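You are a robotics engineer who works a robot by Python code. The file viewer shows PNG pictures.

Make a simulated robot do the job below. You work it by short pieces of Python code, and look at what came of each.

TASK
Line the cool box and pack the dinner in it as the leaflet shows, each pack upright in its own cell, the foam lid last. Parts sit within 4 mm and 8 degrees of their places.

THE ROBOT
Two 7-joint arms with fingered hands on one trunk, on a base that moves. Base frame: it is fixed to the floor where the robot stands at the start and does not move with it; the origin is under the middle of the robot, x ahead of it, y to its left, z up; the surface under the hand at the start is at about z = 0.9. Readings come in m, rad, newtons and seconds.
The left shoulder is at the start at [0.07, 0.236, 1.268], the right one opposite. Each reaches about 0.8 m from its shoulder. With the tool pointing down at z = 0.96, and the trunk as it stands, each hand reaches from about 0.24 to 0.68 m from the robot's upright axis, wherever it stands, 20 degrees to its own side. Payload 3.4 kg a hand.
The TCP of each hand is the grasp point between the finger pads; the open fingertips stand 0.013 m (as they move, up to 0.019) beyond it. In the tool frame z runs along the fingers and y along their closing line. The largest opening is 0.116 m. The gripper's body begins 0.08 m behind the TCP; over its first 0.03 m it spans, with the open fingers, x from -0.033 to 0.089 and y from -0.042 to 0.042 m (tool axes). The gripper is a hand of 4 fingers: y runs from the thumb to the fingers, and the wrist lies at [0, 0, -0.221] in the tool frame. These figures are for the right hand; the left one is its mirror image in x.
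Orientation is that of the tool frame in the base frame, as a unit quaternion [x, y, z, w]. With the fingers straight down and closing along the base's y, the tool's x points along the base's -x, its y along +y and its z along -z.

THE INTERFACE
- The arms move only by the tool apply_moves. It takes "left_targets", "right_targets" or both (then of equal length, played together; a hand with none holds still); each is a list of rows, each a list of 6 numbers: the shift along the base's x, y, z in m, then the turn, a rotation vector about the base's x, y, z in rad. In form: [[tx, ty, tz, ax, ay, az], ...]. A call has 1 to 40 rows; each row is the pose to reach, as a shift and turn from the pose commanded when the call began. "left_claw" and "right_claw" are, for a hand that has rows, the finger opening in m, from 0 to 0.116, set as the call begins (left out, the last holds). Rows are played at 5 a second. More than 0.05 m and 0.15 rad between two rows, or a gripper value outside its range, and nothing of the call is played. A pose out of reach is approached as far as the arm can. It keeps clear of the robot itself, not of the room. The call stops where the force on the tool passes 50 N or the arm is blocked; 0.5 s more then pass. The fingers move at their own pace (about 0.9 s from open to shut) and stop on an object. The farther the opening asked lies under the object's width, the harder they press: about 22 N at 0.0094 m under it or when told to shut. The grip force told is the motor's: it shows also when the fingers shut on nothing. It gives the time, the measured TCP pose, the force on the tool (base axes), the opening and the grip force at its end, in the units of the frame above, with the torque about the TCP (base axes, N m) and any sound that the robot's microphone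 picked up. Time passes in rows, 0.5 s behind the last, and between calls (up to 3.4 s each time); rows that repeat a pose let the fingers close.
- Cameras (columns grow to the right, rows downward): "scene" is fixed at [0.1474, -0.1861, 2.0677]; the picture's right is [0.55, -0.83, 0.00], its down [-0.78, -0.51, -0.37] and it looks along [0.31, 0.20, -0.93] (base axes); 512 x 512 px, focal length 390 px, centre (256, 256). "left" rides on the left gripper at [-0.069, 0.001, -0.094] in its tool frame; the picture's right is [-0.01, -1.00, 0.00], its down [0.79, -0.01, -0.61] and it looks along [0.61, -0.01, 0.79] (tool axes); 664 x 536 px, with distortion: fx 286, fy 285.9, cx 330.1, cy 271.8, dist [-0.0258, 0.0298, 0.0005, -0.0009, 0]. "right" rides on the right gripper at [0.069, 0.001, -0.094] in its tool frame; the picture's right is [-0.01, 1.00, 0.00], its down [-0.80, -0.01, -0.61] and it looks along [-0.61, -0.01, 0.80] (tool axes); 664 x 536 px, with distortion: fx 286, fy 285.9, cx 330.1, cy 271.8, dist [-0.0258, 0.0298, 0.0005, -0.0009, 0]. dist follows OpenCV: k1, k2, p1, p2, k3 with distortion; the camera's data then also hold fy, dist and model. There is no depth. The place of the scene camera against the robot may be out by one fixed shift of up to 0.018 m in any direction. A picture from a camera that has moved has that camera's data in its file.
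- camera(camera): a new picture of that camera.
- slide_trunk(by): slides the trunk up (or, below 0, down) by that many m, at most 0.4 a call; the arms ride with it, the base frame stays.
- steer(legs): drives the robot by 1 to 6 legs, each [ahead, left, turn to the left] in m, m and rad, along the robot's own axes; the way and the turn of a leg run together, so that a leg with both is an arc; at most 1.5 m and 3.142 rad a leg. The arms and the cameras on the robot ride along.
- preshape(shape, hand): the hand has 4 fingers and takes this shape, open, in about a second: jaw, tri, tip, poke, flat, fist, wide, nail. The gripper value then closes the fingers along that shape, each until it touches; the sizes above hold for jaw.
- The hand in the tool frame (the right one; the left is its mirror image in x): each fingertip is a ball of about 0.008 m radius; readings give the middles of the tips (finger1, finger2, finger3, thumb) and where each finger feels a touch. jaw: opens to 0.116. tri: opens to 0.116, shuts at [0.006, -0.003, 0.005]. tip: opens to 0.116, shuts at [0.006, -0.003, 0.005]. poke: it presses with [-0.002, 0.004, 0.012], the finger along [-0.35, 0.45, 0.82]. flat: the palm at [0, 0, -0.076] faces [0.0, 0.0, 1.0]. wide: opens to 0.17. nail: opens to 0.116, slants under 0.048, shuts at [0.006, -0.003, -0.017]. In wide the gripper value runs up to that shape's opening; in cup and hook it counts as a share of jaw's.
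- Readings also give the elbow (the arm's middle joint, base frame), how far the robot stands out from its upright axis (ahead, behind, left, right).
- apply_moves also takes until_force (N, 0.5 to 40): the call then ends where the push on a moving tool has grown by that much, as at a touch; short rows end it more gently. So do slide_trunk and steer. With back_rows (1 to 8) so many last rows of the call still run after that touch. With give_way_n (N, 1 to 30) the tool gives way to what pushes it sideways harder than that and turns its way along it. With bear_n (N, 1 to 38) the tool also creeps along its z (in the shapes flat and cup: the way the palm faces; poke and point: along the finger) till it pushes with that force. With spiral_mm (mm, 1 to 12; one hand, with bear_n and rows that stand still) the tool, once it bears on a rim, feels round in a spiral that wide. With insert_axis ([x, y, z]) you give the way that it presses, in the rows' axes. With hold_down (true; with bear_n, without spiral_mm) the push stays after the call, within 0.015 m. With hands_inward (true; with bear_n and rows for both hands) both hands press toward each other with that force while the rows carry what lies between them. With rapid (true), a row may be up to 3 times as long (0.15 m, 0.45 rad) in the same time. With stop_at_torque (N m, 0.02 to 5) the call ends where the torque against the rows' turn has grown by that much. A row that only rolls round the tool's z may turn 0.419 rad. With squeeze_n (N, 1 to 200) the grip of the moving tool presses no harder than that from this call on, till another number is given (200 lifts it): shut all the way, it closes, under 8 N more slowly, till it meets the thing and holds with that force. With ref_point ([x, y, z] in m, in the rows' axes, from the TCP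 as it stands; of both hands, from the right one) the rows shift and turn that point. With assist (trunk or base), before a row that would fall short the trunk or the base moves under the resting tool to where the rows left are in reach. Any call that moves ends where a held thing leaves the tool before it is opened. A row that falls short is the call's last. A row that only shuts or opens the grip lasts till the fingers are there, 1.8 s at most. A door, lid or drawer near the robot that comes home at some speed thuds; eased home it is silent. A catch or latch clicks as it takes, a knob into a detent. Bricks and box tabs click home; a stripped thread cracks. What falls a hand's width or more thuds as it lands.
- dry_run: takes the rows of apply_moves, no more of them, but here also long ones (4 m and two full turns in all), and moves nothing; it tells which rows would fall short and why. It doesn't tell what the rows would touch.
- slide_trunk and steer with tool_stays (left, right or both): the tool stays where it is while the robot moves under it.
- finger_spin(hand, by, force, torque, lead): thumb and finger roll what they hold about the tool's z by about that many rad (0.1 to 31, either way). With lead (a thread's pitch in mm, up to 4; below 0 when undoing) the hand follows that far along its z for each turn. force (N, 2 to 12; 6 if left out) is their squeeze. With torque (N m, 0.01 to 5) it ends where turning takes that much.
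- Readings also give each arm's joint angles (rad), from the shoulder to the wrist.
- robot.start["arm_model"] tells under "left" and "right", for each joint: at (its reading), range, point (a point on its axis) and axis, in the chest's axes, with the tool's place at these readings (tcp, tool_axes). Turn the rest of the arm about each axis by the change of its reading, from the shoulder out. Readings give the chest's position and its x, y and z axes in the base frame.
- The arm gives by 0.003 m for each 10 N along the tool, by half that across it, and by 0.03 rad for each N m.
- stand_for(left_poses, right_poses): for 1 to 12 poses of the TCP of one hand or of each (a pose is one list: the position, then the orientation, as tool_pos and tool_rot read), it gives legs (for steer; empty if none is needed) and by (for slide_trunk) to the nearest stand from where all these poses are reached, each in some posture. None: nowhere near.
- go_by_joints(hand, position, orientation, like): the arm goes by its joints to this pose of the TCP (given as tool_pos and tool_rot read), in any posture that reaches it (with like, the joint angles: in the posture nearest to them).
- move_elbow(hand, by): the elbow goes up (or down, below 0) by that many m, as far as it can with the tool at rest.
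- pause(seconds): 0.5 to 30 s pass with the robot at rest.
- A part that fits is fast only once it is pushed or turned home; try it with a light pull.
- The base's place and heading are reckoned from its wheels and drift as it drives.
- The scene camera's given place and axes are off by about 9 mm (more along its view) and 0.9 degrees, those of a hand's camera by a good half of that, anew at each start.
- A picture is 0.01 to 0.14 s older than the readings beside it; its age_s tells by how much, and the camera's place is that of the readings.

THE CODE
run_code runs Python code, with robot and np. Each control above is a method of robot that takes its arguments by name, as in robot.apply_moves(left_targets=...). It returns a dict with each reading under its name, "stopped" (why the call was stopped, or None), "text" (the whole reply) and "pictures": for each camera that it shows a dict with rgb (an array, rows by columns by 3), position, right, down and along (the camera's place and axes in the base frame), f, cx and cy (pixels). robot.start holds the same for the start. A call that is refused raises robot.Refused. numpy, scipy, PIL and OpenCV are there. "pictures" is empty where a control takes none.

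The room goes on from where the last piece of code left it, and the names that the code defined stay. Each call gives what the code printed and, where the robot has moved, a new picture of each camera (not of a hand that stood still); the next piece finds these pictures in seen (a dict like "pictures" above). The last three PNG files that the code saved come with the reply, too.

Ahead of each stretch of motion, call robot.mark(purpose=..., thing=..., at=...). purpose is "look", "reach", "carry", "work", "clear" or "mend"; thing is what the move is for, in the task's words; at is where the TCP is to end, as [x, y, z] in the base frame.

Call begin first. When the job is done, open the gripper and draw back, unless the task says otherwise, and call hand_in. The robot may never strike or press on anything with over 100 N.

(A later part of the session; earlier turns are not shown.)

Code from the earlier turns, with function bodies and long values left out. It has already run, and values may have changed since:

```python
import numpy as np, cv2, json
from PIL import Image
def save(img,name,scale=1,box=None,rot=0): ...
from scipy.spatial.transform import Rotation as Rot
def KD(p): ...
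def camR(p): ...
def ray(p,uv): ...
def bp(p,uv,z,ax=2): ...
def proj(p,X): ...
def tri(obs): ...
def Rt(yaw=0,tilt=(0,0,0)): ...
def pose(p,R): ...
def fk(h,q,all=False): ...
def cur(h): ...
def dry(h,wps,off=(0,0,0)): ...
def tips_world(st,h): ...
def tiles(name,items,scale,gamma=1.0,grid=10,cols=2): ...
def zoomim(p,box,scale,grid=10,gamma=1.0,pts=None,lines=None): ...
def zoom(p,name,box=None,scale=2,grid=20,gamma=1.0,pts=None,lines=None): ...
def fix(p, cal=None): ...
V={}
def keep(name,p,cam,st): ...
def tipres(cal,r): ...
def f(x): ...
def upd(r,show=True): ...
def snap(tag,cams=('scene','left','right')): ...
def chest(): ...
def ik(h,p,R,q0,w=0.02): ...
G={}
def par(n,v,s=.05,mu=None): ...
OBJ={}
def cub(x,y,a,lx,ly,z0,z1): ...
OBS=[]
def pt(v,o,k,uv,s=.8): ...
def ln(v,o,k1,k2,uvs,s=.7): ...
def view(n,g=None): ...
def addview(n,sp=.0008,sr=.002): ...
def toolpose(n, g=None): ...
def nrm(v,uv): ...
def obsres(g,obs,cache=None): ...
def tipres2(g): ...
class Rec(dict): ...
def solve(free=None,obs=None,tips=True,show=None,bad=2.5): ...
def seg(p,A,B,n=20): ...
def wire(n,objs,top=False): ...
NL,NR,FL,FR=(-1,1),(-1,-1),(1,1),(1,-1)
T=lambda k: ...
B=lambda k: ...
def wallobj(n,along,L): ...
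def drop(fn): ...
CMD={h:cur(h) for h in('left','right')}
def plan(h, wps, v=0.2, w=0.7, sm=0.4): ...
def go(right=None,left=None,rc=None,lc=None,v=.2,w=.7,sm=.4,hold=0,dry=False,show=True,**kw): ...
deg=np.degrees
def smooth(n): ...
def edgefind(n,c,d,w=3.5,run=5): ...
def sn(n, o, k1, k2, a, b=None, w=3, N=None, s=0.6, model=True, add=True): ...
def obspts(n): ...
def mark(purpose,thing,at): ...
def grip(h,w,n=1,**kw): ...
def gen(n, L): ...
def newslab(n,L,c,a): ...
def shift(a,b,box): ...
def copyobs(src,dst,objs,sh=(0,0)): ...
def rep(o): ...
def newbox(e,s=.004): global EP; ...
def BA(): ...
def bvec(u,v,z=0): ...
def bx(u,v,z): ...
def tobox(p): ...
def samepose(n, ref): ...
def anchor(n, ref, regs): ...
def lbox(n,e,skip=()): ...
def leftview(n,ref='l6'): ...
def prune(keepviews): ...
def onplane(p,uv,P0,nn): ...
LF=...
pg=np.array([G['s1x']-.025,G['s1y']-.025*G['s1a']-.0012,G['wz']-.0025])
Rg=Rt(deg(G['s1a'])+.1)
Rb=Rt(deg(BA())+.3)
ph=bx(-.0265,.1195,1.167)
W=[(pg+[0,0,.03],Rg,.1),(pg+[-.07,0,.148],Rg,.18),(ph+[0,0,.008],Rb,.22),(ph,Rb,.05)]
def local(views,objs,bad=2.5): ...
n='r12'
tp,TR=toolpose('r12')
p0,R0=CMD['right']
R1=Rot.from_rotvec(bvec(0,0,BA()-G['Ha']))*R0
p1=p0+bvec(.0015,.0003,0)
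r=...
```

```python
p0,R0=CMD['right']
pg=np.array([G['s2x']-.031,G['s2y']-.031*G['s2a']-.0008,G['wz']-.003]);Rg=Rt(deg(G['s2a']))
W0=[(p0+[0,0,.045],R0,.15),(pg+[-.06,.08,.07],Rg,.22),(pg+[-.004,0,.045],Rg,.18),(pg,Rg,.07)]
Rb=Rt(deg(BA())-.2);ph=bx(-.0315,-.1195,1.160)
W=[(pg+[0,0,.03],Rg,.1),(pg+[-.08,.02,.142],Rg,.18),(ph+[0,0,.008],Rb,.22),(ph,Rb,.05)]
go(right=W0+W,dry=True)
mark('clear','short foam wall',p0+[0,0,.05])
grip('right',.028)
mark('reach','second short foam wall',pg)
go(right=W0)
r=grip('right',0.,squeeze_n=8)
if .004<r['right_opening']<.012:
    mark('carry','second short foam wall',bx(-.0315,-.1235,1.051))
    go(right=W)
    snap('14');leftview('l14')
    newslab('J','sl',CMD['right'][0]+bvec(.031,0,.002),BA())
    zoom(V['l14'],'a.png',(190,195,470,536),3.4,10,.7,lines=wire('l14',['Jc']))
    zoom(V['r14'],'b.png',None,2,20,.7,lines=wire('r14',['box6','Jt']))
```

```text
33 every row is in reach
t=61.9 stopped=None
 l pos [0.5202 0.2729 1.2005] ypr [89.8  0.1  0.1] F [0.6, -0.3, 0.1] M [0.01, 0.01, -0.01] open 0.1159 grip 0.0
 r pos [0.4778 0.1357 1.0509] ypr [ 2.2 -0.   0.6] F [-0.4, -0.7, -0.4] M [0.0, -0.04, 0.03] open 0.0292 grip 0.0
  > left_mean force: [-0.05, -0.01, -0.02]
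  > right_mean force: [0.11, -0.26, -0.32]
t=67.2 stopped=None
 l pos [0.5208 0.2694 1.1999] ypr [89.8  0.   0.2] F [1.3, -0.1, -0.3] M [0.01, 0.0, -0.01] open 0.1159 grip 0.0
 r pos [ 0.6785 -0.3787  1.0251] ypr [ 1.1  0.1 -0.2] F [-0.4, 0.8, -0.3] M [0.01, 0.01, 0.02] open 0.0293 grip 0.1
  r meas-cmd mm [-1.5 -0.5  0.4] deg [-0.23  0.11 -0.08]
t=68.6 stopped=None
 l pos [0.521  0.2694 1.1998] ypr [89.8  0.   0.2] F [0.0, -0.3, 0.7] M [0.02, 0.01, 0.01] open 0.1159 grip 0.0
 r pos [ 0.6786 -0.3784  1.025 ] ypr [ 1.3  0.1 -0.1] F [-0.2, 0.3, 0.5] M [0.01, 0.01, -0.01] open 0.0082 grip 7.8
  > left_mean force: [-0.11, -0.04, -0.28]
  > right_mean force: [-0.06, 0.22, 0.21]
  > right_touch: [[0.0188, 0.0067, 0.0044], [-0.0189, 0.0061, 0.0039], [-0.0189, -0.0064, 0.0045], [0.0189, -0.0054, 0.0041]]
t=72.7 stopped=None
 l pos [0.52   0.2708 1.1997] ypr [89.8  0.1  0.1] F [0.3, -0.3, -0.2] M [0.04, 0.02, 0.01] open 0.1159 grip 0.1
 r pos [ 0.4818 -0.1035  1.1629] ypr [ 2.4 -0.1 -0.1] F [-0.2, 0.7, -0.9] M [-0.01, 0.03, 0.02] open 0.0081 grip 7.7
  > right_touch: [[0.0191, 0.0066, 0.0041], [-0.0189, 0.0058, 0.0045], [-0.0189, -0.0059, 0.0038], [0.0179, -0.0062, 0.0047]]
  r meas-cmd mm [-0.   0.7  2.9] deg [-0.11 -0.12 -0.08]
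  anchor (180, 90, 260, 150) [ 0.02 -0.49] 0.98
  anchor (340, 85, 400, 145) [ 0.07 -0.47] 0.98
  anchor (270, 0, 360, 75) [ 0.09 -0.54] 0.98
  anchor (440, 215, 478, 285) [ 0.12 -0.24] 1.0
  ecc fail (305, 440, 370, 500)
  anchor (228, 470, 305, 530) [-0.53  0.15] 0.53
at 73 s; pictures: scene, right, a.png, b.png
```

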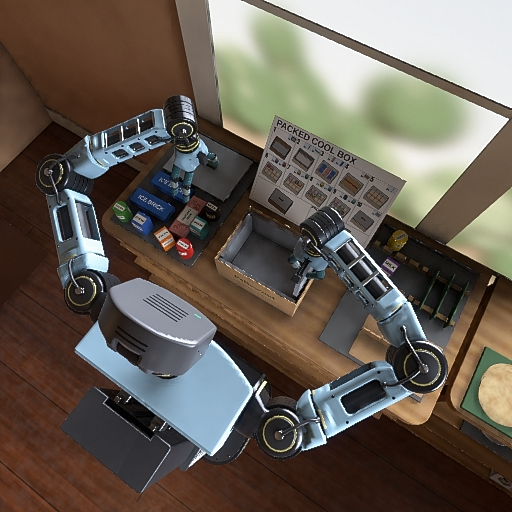

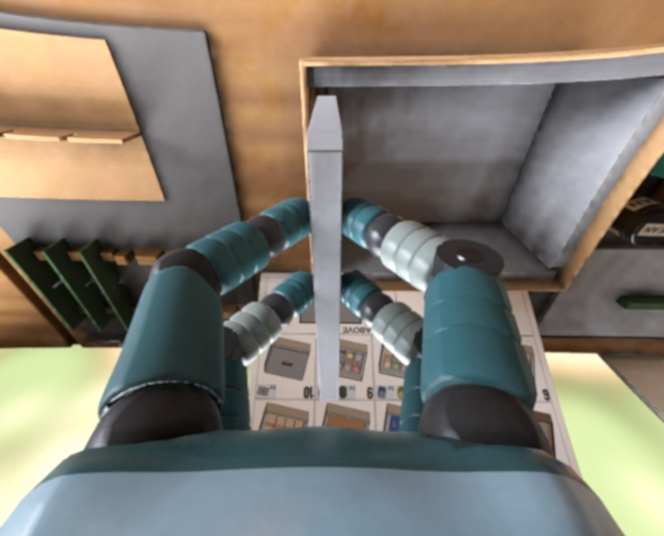

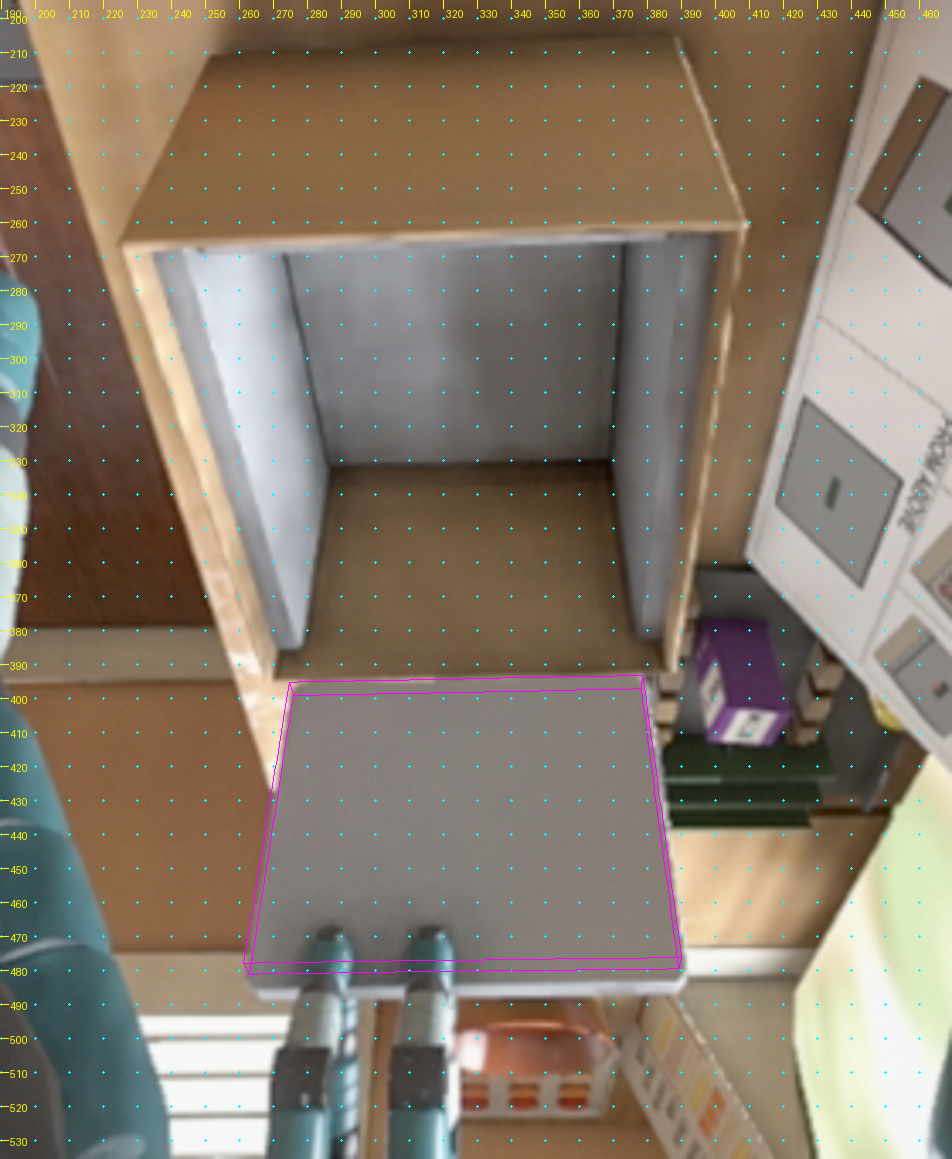

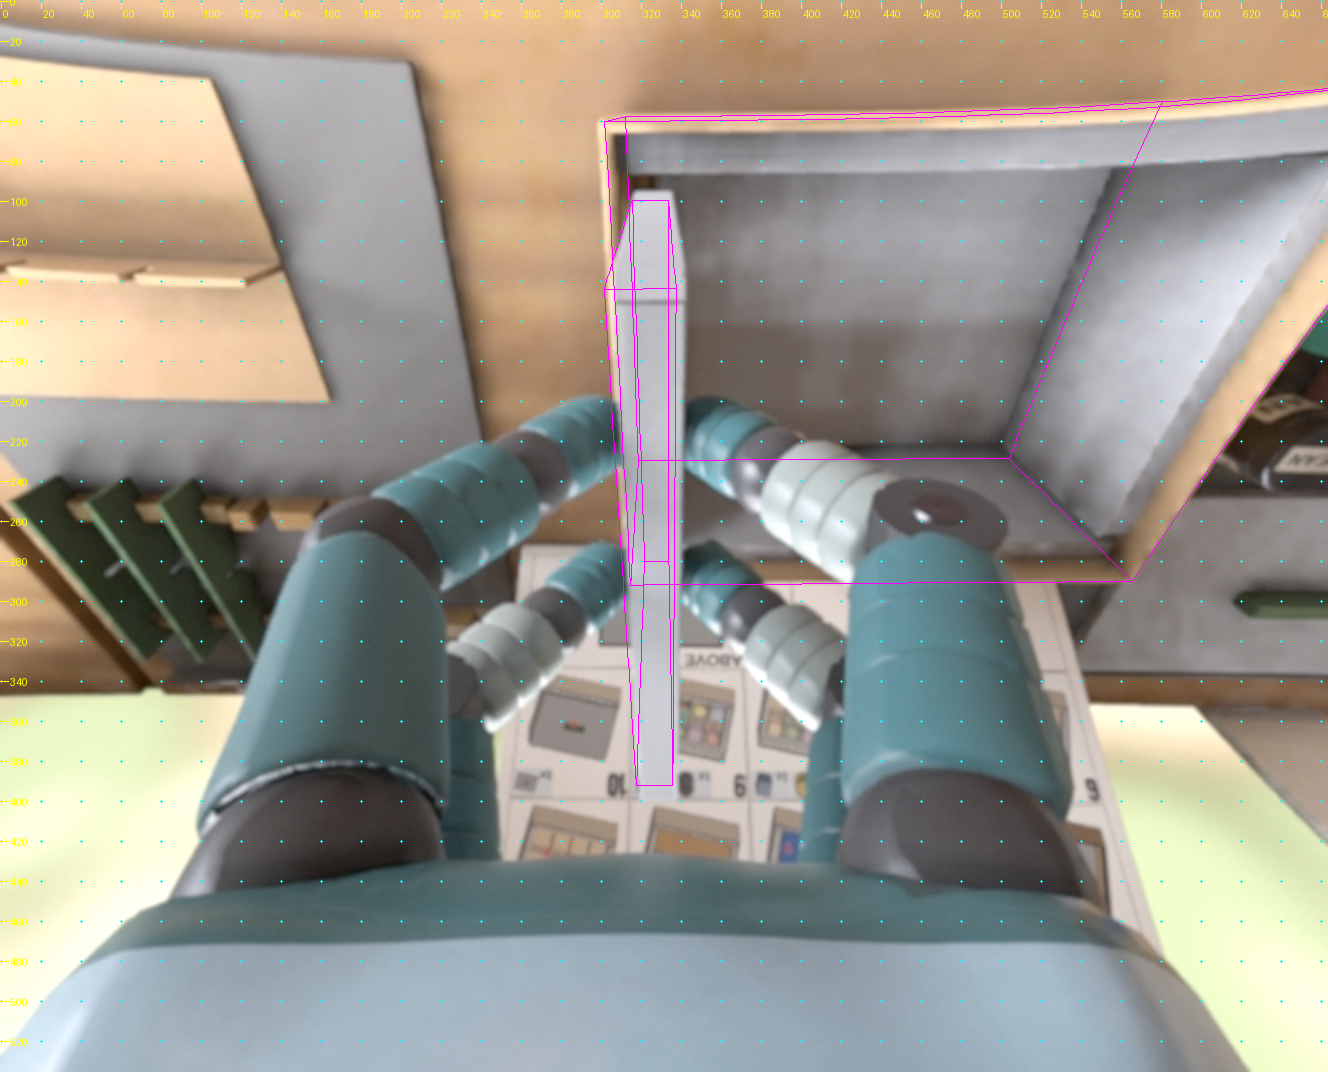

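```python
n='l14'
copyobs('l6',n,('box6',),(.06,-.25));drop(lambda o:o[0]==n and o[1]=='box6' and o[2] in(T(FR),))
sn(n,'Jc',(-1,1,0),(-1,1,1),(274,402),(263.5,470),model=False,w=2.5);sn(n,'Jc',(1,1,0),(1,1,1),(381,405),(390,470),model=False,w=2.5)
sn(n,'Jt',(-1,1,1),(1,1,1),(335,483.5),(382,482.5),model=False,w=2);sn(n,'Jt',(-1,-1,1),(1,-1,1),(335,487.3),(382,486.3),model=False,w=2)
sn(n,'Nt',(1,1,1),(-1,1,1),(235.5,274),(268,375),model=False,w=2);sn(n,'Nt',(1,-1,1),(-1,-1,1),(246,274),(266,345),model=False,w=2);sn(n,'Nc',(-1,-1,0),(-1,-1,1),(285.3,338),(279.5,378),model=False,w=2)
sn(n,'Fc',(-1,1,0),(-1,1,1),(370.5,340),(376,376),model=False,w=2)
n='r14'
sn(n,'Jt',(-1,-1,1),(1,-1,1),(307,158),(309,190),model=False,w=2);sn(n,'Jt',(-1,1,1),(1,1,1),(342.5,158),(342,190),model=False,w=2);sn(n,'Jt',(-1,-1,1),(1,-1,1),(316.5,345),(319,385),model=False,w=2);sn(n,'Jt',(-1,1,1),(1,1,1),(339.5,345),(339,385),model=False,w=2)
sn(n,'Jt',(1,1,1),(1,-1,1),(329,399.5),model=False,w=2);sn(n,'Jt',(-1,1,1),(-1,-1,1),(324,150),model=False,w=2);sn(n,'Jc',(-1,1,0),(-1,-1,0),(325,94.5),model=False,w=2);sn(n,'Jc',(-1,-1,0),(-1,-1,1),(311.5,114),model=False,w=2);sn(n,'Jc',(-1,1,0),(-1,1,1),(339,114),model=False,w=2)
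sn(n,'box6',T(NL),T(NR),(320,58),(640,45),w=2.5,model=False);sn(n,'box6',T(FL),T(FR),(395,291),(415,291),w=2);sn(n,'box6',T(FL),T(FR),(520,290),(555,290),w=2);sn(n,'box6',T(NL),T(FL),(575,277),(655,165),w=2.5);sn(n,'box6',T(NR),T(FR),(299.5,70),(303,130),w=2.5,model=False)
sn(n,'Nt',(1,-1,1),(-1,-1,1),(345,87),(540,84),model=False,w=2);sn(n,'Nt',(1,1,1),(-1,1,1),(330,65.5),(620,55),model=False,w=2);sn(n,'Ft',(1,-1,1),(-1,-1,1),(520,280),(550,280),model=False,w=2.5)
newslab('L','sl',bx(-.001,.1235,1.0225),BA())
zoom(V['r14'],'a.png',(480,40,664,300),4.5,10,.8,lines=wire('r14',['Lt']),pts=obspts('r14'))
local(['l14','r14'],['J','N','F'])
rep('J');rep('N');rep('F');tp,TR=toolpose('r14');print(tp,CMD['right'][0],(Rot.from_matrix(TR)*Rt().inv()).as_euler('ZYX',degrees=True))
```

```text
l14 Jc (-1, 1, 0) (-1, 1, 1) [-0.9, -0.9, -0.9]
   l14 Jc (1, 1, 0) (1, 1, 1) [-1.8, -0.1, -0.7]
   l14 Jt (-1, 1, 1) (1, 1, 1) [3.6, 3.2]
   l14 Jt (-1, -1, 1) (1, -1, 1) [4.0, 3.6]
   l14 Nt (1, 1, 1) (-1, 1, 1) [-0.3, -0.3, -0.1]
   l14 Nt (1, -1, 1) (-1, -1, 1) [0.4, 0.1, 0.0]
   l14 Nc (-1, -1, 0) (-1, -1, 1) [-0.0, -0.4]
   l14 Fc (-1, 1, 0) (-1, 1, 1) [-0.8, -1.1]
   r14 Jt (-1, -1, 1) (1, -1, 1) [-4.5, -4.4]
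   r14 Jt (-1, 1, 1) (1, 1, 1) [-4.2, -4.1]
   r14 Jt (-1, -1, 1) (1, -1, 1) [-1.8, -0.6]
   r14 Jt (-1, 1, 1) (1, 1, 1) [-2.6, -3.0]
   r14 Jt (1, 1, 1) (1, -1, 1) [-5.7]
   r14 Jt (-1, 1, 1) (-1, -1, 1) [-5.4]
   r14 Jc (-1, 1, 0) (-1, -1, 0) [-1.8]
   r14 Jc (-1, -1, 0) (-1, -1, 1) [-3.8]
   r14 Jc (-1, 1, 0) (-1, 1, 1) [-2.9]
   r14 box6 (-1, 1, 1) (-1, -1, 1) [3.7, 8.1, 2.9]
   r14 box6 (1, 1, 1) (1, -1, 1) [1.2, 0.4]
   r14 box6 (1, 1, 1) (1, -1, 1) [0.7, -0.8]
   r14 box6 (-1, 1, 1) (1, 1, 1) [0.3, -0.0, 0.3]
   r14 box6 (-1, -1, 1) (1, -1, 1) [3.8, 3.6, 3.6]
   r14 Nt (1, -1, 1) (-1, -1, 1) [-0.5, -0.6, -0.5]
   r14 Nt (1, 1, 1) (-1, 1, 1) [-0.4, 3.4, -0.9]
   r14 Ft (1, -1, 1) (-1, -1, 1) [-1.3, -0.6]
rms 1.43 n 30
  bad ('r14', 'box6', (-1, 1, 1), (-1, -1, 1)) [ 0.4  4.7 -0.6]
  bad ('r14', 'Nt', (1, 1, 1), (-1, 1, 1)) [-0.4  3.5 -0.7]
Fx=0.5985(1.5) Fy=0.0205(3.0) Fz=1.0248(2.5) Fa=1.6204(10.9) Fp=0.0022(17.8) Fr=0.0083(16.4) Nx=0.4191(0.3) Ny=0.0130(2.6) Nz=1.0252(1.0) Na=1.6159(2.3) Np=-0.0071(9.7) Nr=0.0073(12.7) Jx=0.5146(0.3) Jy=-0.0993(0.4) Jz=1.1654(0.5) Ja=0.0436(2.4) Jp=-0.0016(2.9) Jr=-0.0078(5.6)
   (1, 1, 0) [  83.7 -111.3 1046.9]
   (1, -1, 0) [  83.7 -123.4 1047. ]
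   (-1, 1, 0) [ -80.3 -110.7 1046.6]
   (-1, -1, 0) [ -80.3 -122.9 1046.7]
   (1, 1, 1) [  83.5 -110.3 1165.5]
   (1, -1, 1) [  83.5 -122.5 1165.6]
   (-1, 1, 1) [ -80.5 -109.8 1165.2]
   (-1, -1, 1) [ -80.5 -122.  1165.3]
  inner half [ 96.9 131.1] floor half [ 79.9 114.5] rim 1.036
   (1, 1, 0) [-95.4 131.6 907.6]
   (1, -1, 0) [-83.2 131.6 907.5]
   (-1, 1, 0) [ -95.8 -128.9  905.7]
   (-1, -1, 0) [ -83.7 -128.9  905.6]
   (1, 1, 1) [ -94.5  130.8 1026.2]
   (1, -1, 1) [ -82.4  130.8 1026.1]
   (-1, 1, 1) [ -95.  -129.8 1024.3]
   (-1, -1, 1) [ -82.8 -129.8 1024.3]
  inner half [ 96.9 131.1] floor half [ 79.9 114.5] rim 1.036
   (1, 1, 0) [ 83.5 129.5 905.9]
   (1, -1, 0) [ 95.6 129.6 905.8]
   (-1, 1, 0) [  84.2 -131.   906.5]
   (-1, -1, 0) [  96.3 -131.   906.4]
   (1, 1, 1) [  84.5  129.8 1024.5]
   (1, -1, 1) [  96.6  129.8 1024.4]
   (-1, 1, 1) [  85.2 -130.8 1025.1]
   (-1, -1, 1) [  97.3 -130.7 1025. ]
  inner half [ 96.9 131.1] floor half [ 79.9 114.5] rim 1.036
[ 0.4835 -0.1011  1.1619] [ 0.4818 -0.1042  1.16  ] [ 2.307  -0.4642 -0.195 ]
at 73 s; pictures: a.png
```

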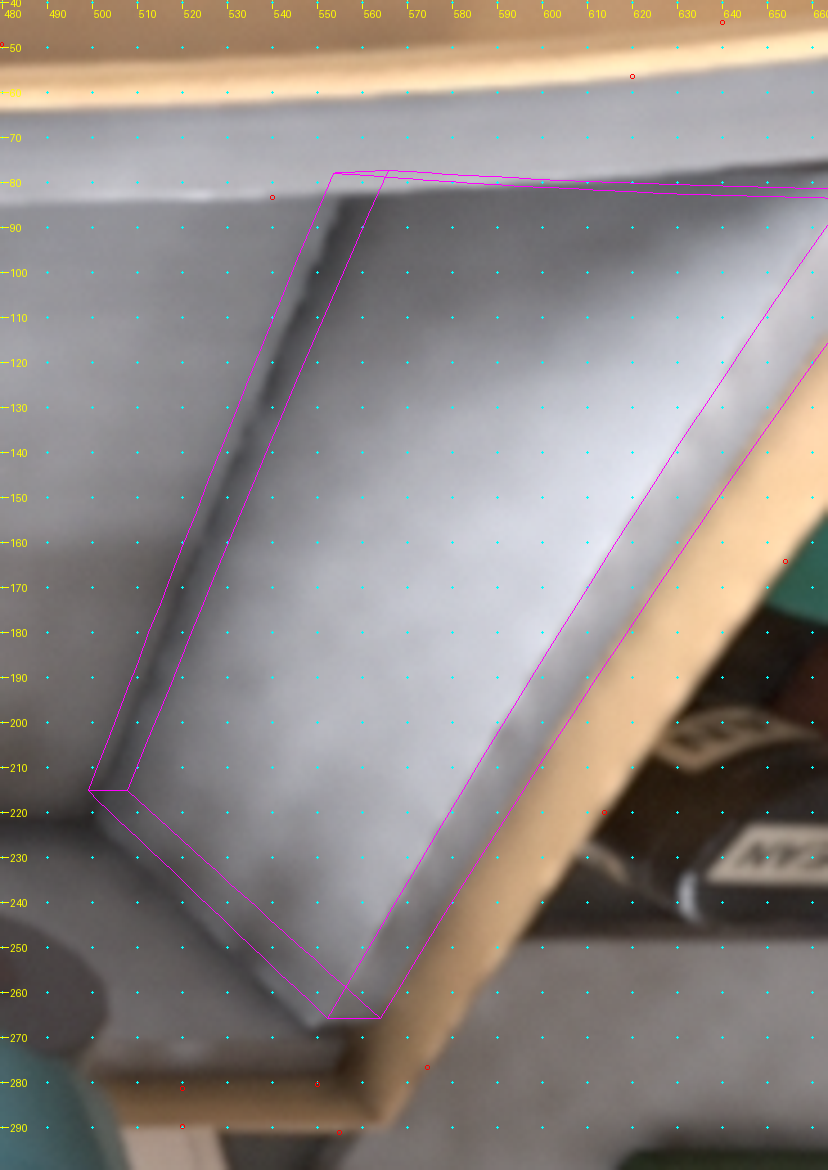

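```python
def sn(n,o,k1,k2,a,b=None,w=3,N=None,s=.6,model=True,add=True):
    a=np.array(a,float);b=a if b is None else np.array(b,float);p=view(n);f=OBJ[o](G)
    C=np.array(seg(p,f(k1),f(k2),400));L=np.linalg.norm(b-a);N=N or (1 if L<8 else 2 if L<60 else 3);out=[];offs=[]
    def foot(c):
        i=min(np.argmin(np.linalg.norm(C-c,axis=1)),len(C)-2);d=C[i+1]-C[i];d/=np.linalg.norm(d);return C[i]+d*np.dot(c-C[i],d),d
    oa,ob=a-foot(a)[0],b-foot(b)[0]
    for t in (np.linspace(0,1,N) if N>1 else [.5]):
        m,d=foot(a+t*(b-a))
        q,g=edgefind(n,m if model else m+oa+t*(ob-oa),d,w,run=3 if L<8 else 5)
        if q is not None and g>2.5: out.append(q);offs.append(round(float(d[0]*(q-m)[1]-d[1]*(q-m)[0]),1))
    if out and add: ln(n,o,k1,k2,out,s)
    if VERB: print('  ',n,o,k1,k2,offs)
    return out
VERB=False
def clean(th=3.):
    rs=obsres(G,OBS);new=[]
    for o,r in zip(OBS,rs):
        if o[3] is not None and (np.abs(r)>th).any():
            k=np.abs(r)<=th;print('  dropped',o[:4],np.round(r*o[5],1))
            if k.any(): new.append(o[:4]+(o[4][k],o[5]))
        else: new.append(o)
    OBS[:]=new
solve(show=lambda n:False);clean();solve(show=lambda n:n[0] in 'JNF' and '_' not in n or n in('sl','wl','ct','wz','bl','bw') or n.startswith('right') or n.endswith('6') and n[0]=='b')
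rep('J');rep('N');rep('F');tp,TR=toolpose('r14');print(tp,CMD['right'][0],(Rot.from_matrix(TR)*Rt().inv()).as_euler('ZYX',degrees=True))
```

```text
rms 0.9 n 249
  bad ('l1', 'flo', (-1, -1, 1), (1, -1, 1)) [-1.9]
  bad ('r3', 's1', (-1, -1, 1), (1, -1, 1)) [2.3 1.9]
  bad ('r9', 'flo6', (1, 1, 1), (1, -1, 1)) [ 0.9  0.8 -2.3]
  bad ('r12', 'box6', (1, 1, 1), (1, -1, 1)) [-2.6  0.1]
  bad ('r12', 'Nt', (1, -1, 1), (-1, -1, 1)) [0.2 3.8 0. ]
  bad ('r14', 'box6', (-1, 1, 1), (-1, -1, 1)) [1.2 5.5 0.4]
  bad ('r14', 'Nt', (1, 1, 1), (-1, 1, 1)) [-0.7  2.9 -1.4]

  dropped ('r3', 's1', (-1, -1, 1), (1, -1, 1)) [2.3 1.9]
  dropped ('r9', 'flo6', (1, 1, 1), (1, -1, 1)) [ 0.9  0.8 -2.3]
  dropped ('r12', 'Ht', (-1, -1, 1), (1, -1, 1)) [0.9 1.9]
  dropped ('r12', 'box6', (1, 1, 1), (1, -1, 1)) [-2.6  0.1]
  dropped ('r12', 'Nt', (1, -1, 1), (-1, -1, 1)) [0.2 3.8 0. ]
  dropped ('r14', 'box6', (-1, 1, 1), (-1, -1, 1)) [1.2 5.5 0.4]
  dropped ('r14', 'Nt', (1, 1, 1), (-1, 1, 1)) [-0.7  2.9 -1.4]
rms 0.69 n 249
  bad ('l1', 'flo', (-1, -1, 1), (1, -1, 1)) [-2.]
right0=0.0011(0.2) right1=0.0032(0.2) right2=-0.0073(0.3) right3=0.0020(1.2) right4=0.0032(1.1) right5=-0.0041(0.9) bw=0.1991(0.3) bl=0.2684(0.3) ct=0.0028(0.2) wl=0.2605(0.6) wz=1.0278(0.4) sl=0.1635(0.4) bx6=0.5076(0.2) by6=0.0162(0.3) ba6=0.0468(1.1) Fx=0.5967(0.5) Fy=0.0195(2.4) Fz=1.0240(0.9) Fa=1.6229(4.3) Fp=-0.0187(7.9) Fr=0.0034(12.7) Nx=0.4182(0.2) Ny=0.0130(1.9) Nz=1.0243(0.7) Na=1.6166(1.7) Np=-0.0039(6.3) Nr=0.0057(9.1) Jx=0.5137(0.4) Jy=-0.0998(0.5) Jz=1.1658(0.5) Ja=0.0443(2.5) Jp=-0.0017(3.1) Jr=-0.0078(5.5)
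   (1, 1, 0) [  82.6 -111.3 1047.3]
   (1, -1, 0) [  82.5 -123.4 1047.3]
   (-1, 1, 0) [ -80.9 -110.9 1047. ]
   (-1, -1, 0) [ -80.9 -123.  1047.1]
   (1, 1, 1) [  82.4 -110.4 1165.8]
   (1, -1, 1) [  82.3 -122.4 1165.9]
   (-1, 1, 1) [ -81.1 -110.  1165.6]
   (-1, -1, 1) [ -81.1 -122.  1165.7]
  inner half [ 96.8 131.4] floor half [ 80.  114.6] rim 1.0359
   (1, 1, 0) [-96.1 131.7 906.3]
   (1, -1, 0) [-84.  131.7 906.2]
   (-1, 1, 0) [ -96.3 -128.8  905.3]
   (-1, -1, 0) [ -84.3 -128.8  905.2]
   (1, 1, 1) [ -95.4  131.3 1024.9]
   (1, -1, 1) [ -83.3  131.2 1024.8]
   (-1, 1, 1) [ -95.6 -129.2 1023.9]
   (-1, -1, 1) [ -83.6 -129.2 1023.8]
  inner half [ 96.8 131.4] floor half [ 80.  114.6] rim 1.0359
   (1, 1, 0) [ 82.  131.5 907.9]
   (1, -1, 0) [ 94.  131.6 907.8]
   (-1, 1, 0) [  83.3 -128.9  903. ]
   (-1, -1, 0) [  95.4 -128.8  903. ]
   (1, 1, 1) [  82.4  129.3 1026.4]
   (1, -1, 1) [  94.4  129.4 1026.4]
   (-1, 1, 1) [  83.8 -131.1 1021.6]
   (-1, -1, 1) [  95.8 -131.1 1021.5]
  inner half [ 96.8 131.4] floor half [ 80.  114.6] rim 1.0359
[ 0.4828 -0.1018  1.1625] [ 0.4818 -0.1042  1.16  ] [ 2.3361 -0.4008 -0.179 ]
at 73 s; pictures: none, as the robot has not moved
```

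```python
p0,R0=CMD['right']
R1=Rot.from_rotvec(bvec(0,0,BA()-G['Ja']))*R0
p1=p0+bvec(-.001,-.003,0)
r=go(right=[(p1+[0,0,-.008],R1,.025),(p1+[0,0,-.036],R1,.025)],sm=.2,until_force=3)
if not r['stopped']:
    p2=p1+bvec(0,-.004);p2[2]=1.0485
    pm=p1.copy();pm[2]=1.08
    r=go(right=[(pm,R1,.07),(p2,R1,.05)])
snap('15');leftview('l15')
print(shift('l14','l15',(215,200,330,262)),shift('l14','l15',(340,200,420,262)))
zoom(V['r15'],'a.png',(230,0,430,430),3,10,.7)
zoom(V['l15'],'b.png',(210,240,450,450),4,10,.7)
```

```text
t=74.9 stopped=None
 l pos [0.52   0.2707 1.1997] ypr [89.8  0.1  0.1] F [0.5, -0.2, -0.3] M [0.01, -0.01, 0.01] open 0.1159 grip 0.0
 r pos [ 0.4798 -0.1071  1.1253] ypr [ 2.4 -0.1 -0.1] F [0.3, -0.9, 0.8] M [0.01, 0.01, -0.02] open 0.0081 grip 7.9
  > right_touch: [[0.0193, 0.0056, 0.0036], [-0.0192, 0.0063, 0.0048], [-0.0188, -0.006, 0.0047], [0.0186, -0.0065, 0.0043]]
  r meas-cmd mm [-1.1  0.1  1.3] deg [-0.11 -0.12 -0.22]
t=77.4 stopped=None
 l pos [0.5202 0.2707 1.1996] ypr [89.8  0.1  0.1] F [-0.7, -0.1, -0.5] M [-0.01, -0.03, 0.01] open 0.1159 grip 0.0
 r pos [ 0.4801 -0.1128  1.0503] ypr [ 2.4 -0.1 -0.1] F [0.4, 0.3, -0.6] M [0.01, 0.02, 0.01] open 0.0081 grip 8.0
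  > right_touch: [[0.019, 0.0064, 0.0042], [-0.0193, 0.0061, 0.004], [-0.0197, -0.0062, 0.005], [0.019, -0.0061, 0.0038]]
  r meas-cmd mm [-1.  -1.6  1.8] deg [-0.11 -0.12 -0.22]
  anchor (180, 90, 260, 150) [-0.21 -0.78] 0.97
  anchor (340, 85, 400, 145) [ 0.02 -0.81] 0.97
  anchor (270, 0, 360, 75) [-0.09 -1.01] 0.97
  anchor (440, 215, 478, 285) [ 0.11 -0.44] 1.0
  anchor (305, 440, 370, 500) [-0.   -0.26] 0.49
  anchor (228, 470, 305, 530) [-1.58 -0.28] 0.25
(array([0.0527, 0.1813], dtype=float32), 0.9386846237252142) (array([-0.4478,  0.2184], dtype=float32), 0.9327569394273646)
at 77 s; pictures: scene, right, a.png, b.png
```

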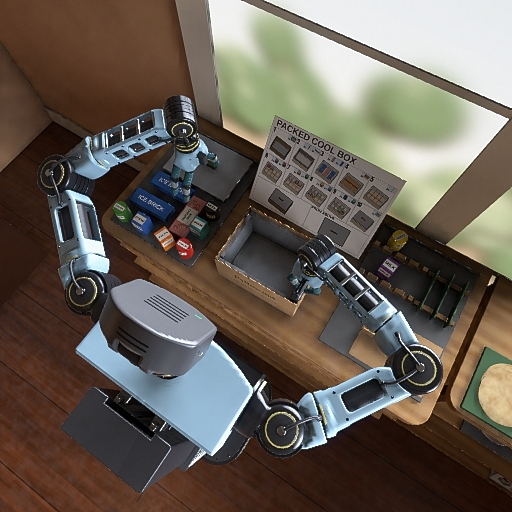

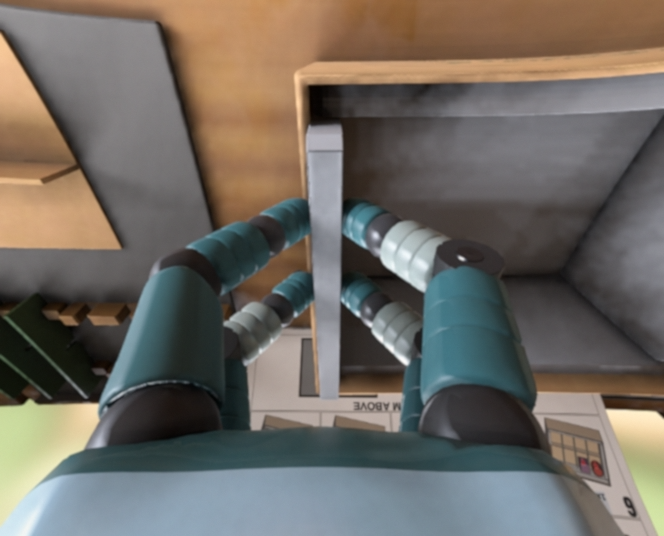

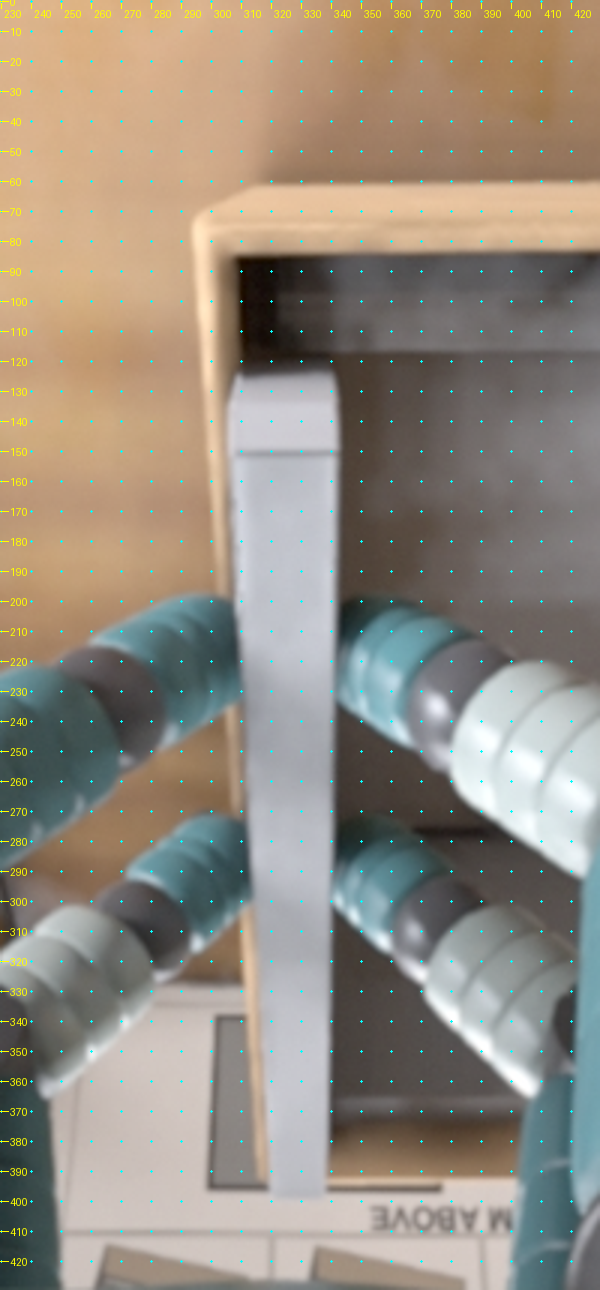

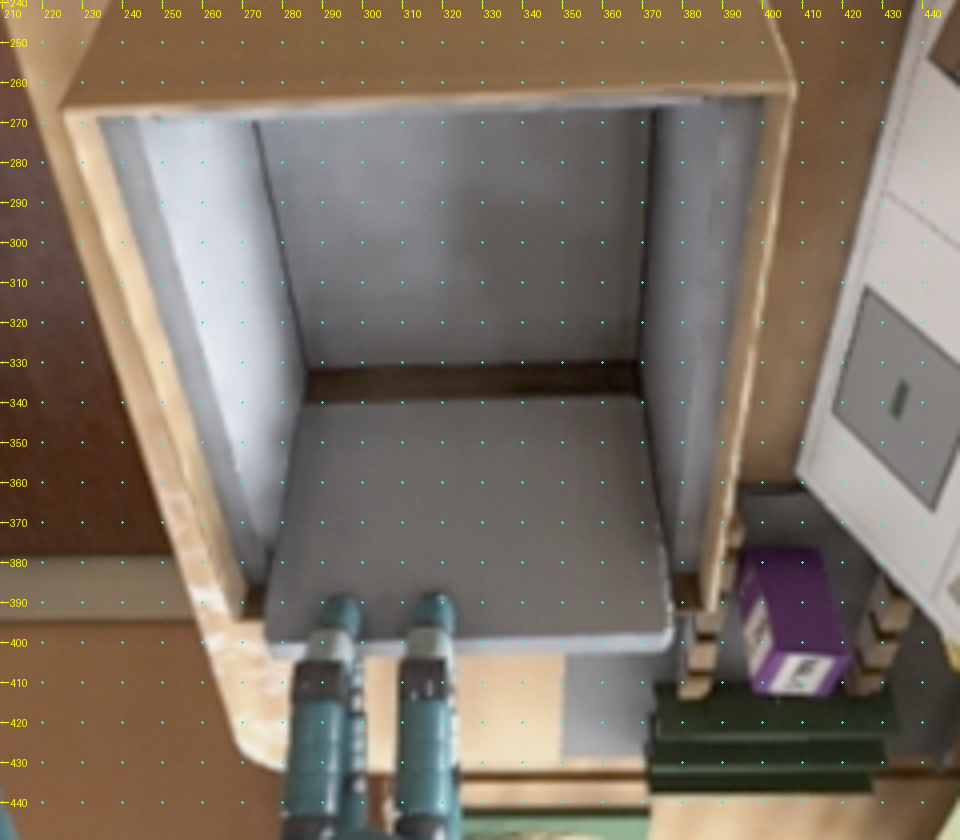

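```python
BL,BR,TL=LF['BL'][0],LF['BR'][0],LF['TL'][0]
eu=BR-BL;ev=TL-BL;ev=ev-eu*np.dot(ev,eu)/np.dot(eu,eu)
def leaf(n,u0=0,u1=1,v0=0,v1=1,W=1300):
    p=view(n);Wm=np.linalg.norm(eu)*(u1-u0);Hm=np.linalg.norm(ev)*(v1-v0);H=int(W*Hm/Wm)
    U,Vv=np.meshgrid(np.linspace(u0,u1,W),np.linspace(v1,v0,H));X=BL+U[...,None]*eu+Vv[...,None]*ev
    Y=(X.reshape(-1,3)-p['position'])@camR(p);ok=(Y[:,2]>.03)&(np.abs(Y[:,0]/Y[:,2])<1.4)&(np.abs(Y[:,1]/Y[:,2])<1.2)
    uv=proj(p,X.reshape(-1,3)).astype(np.float32);uv[~ok]=-10
    return cv2.remap(p['rgb'],uv[:,0].reshape(H,W),uv[:,1].reshape(H,W),cv2.INTER_CUBIC)
Image.fromarray(leaf('r5')).save('a.png');Image.fromarray(leaf('r8')).save('b.png');Image.fromarray(leaf('r6')).save('c.png')
```

```text
at 77 s; pictures: a.png, b.png, c.png
```

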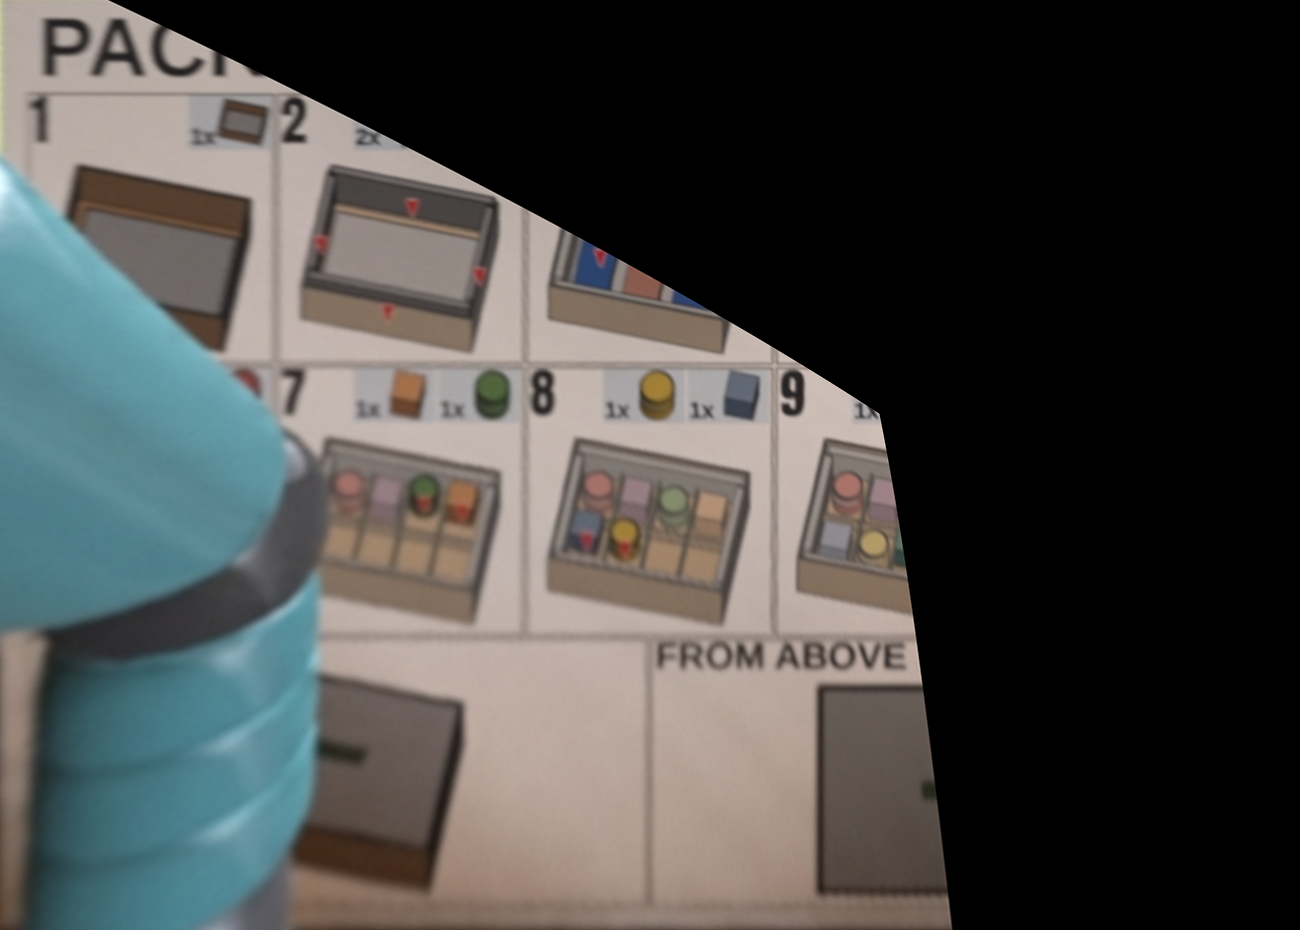

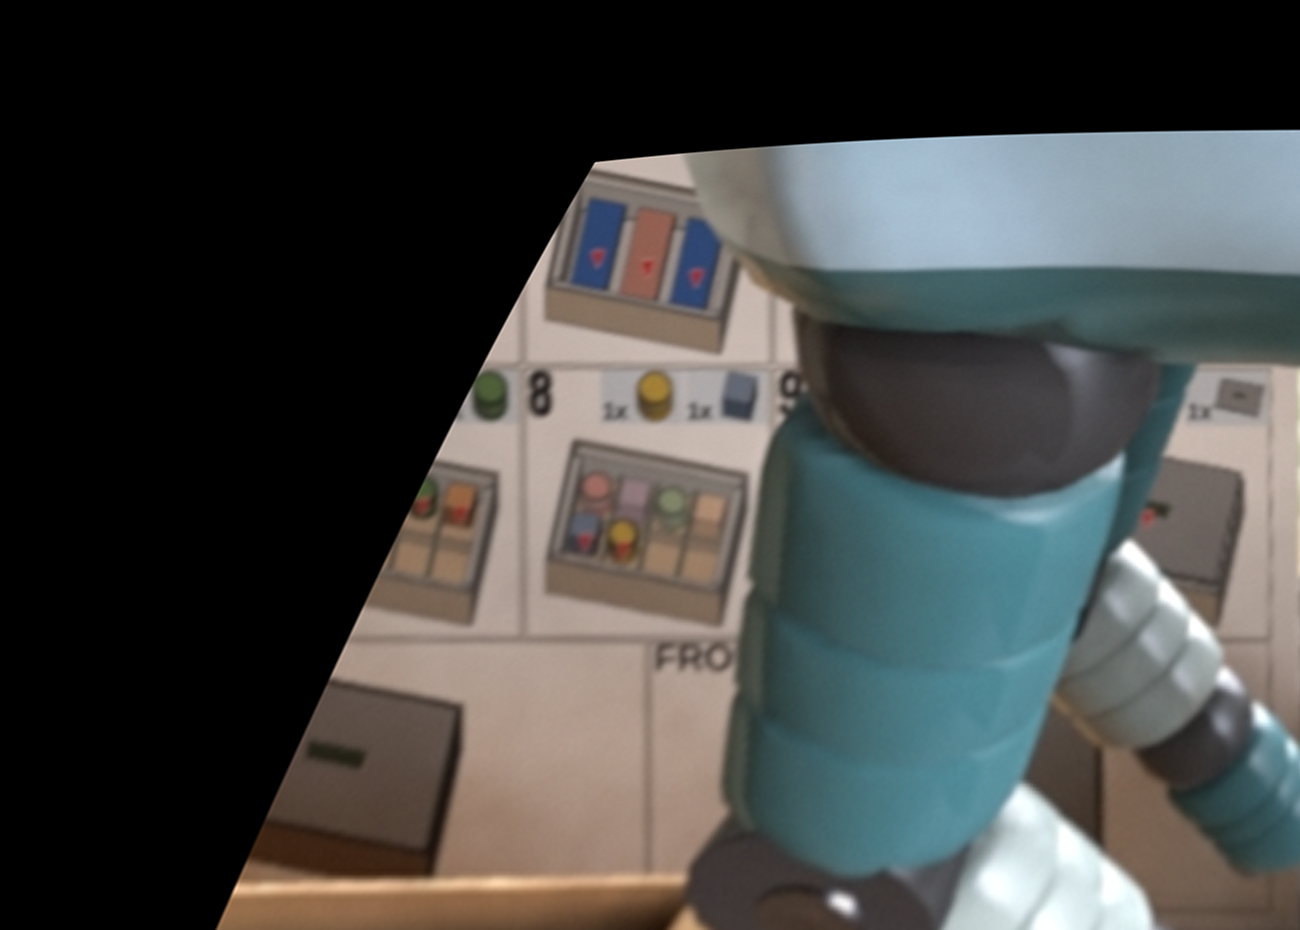

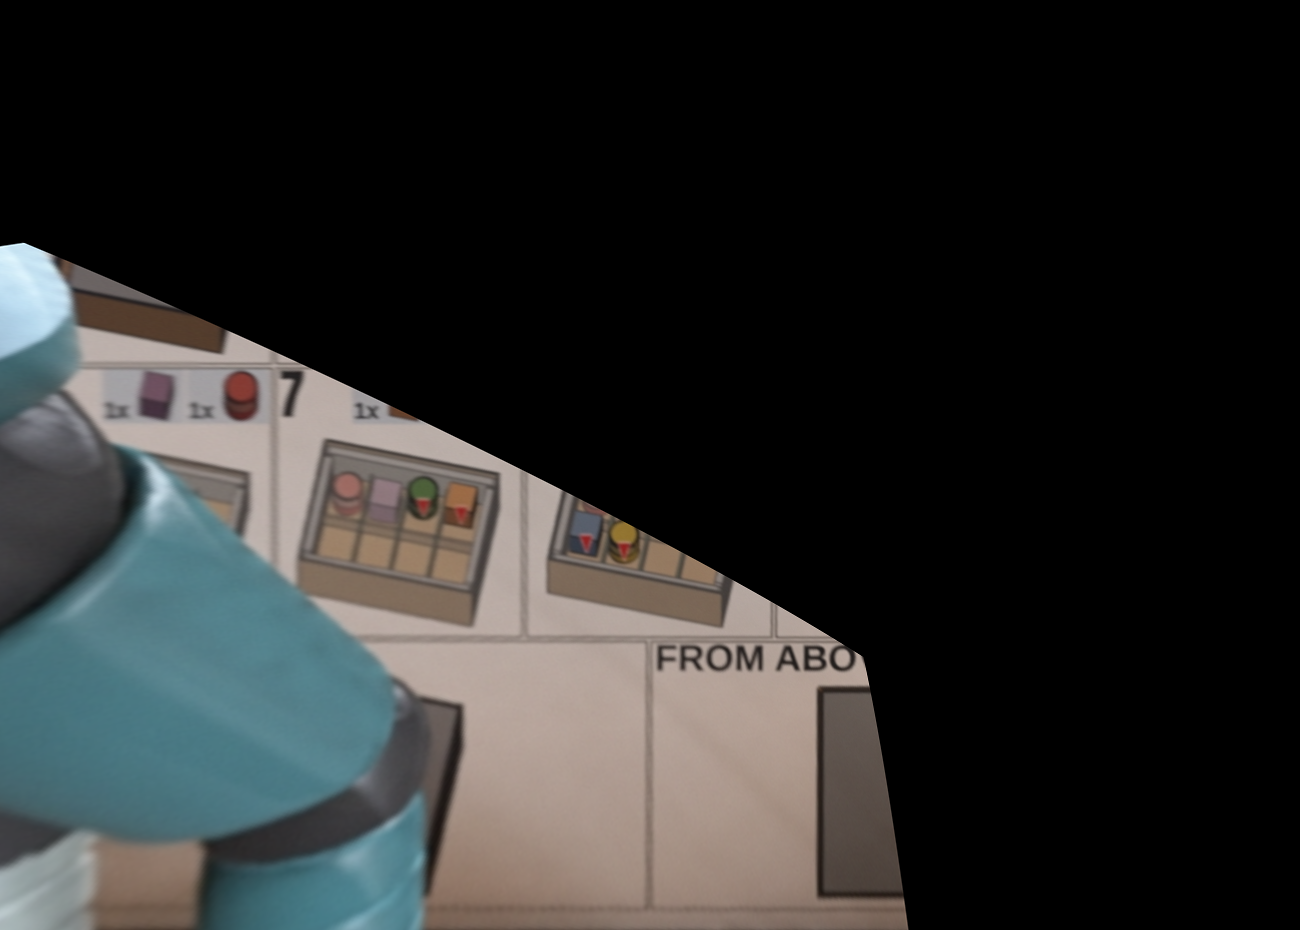

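```python
A=leaf('r8',.40,.60,.60,.84,1100);zoom({'rgb':A},'a.png',None,1,50,.8)
tiles('b.png',[(V['r12'],(410,0,664,260))],5,gamma=.7,grid=10,cols=1)
tiles('c.png',[(V['l1'],(0,0,320,170))],4,gamma=.7,grid=10,cols=1)
```

```text
at 77 s; pictures: a.png, b.png, c.png
```

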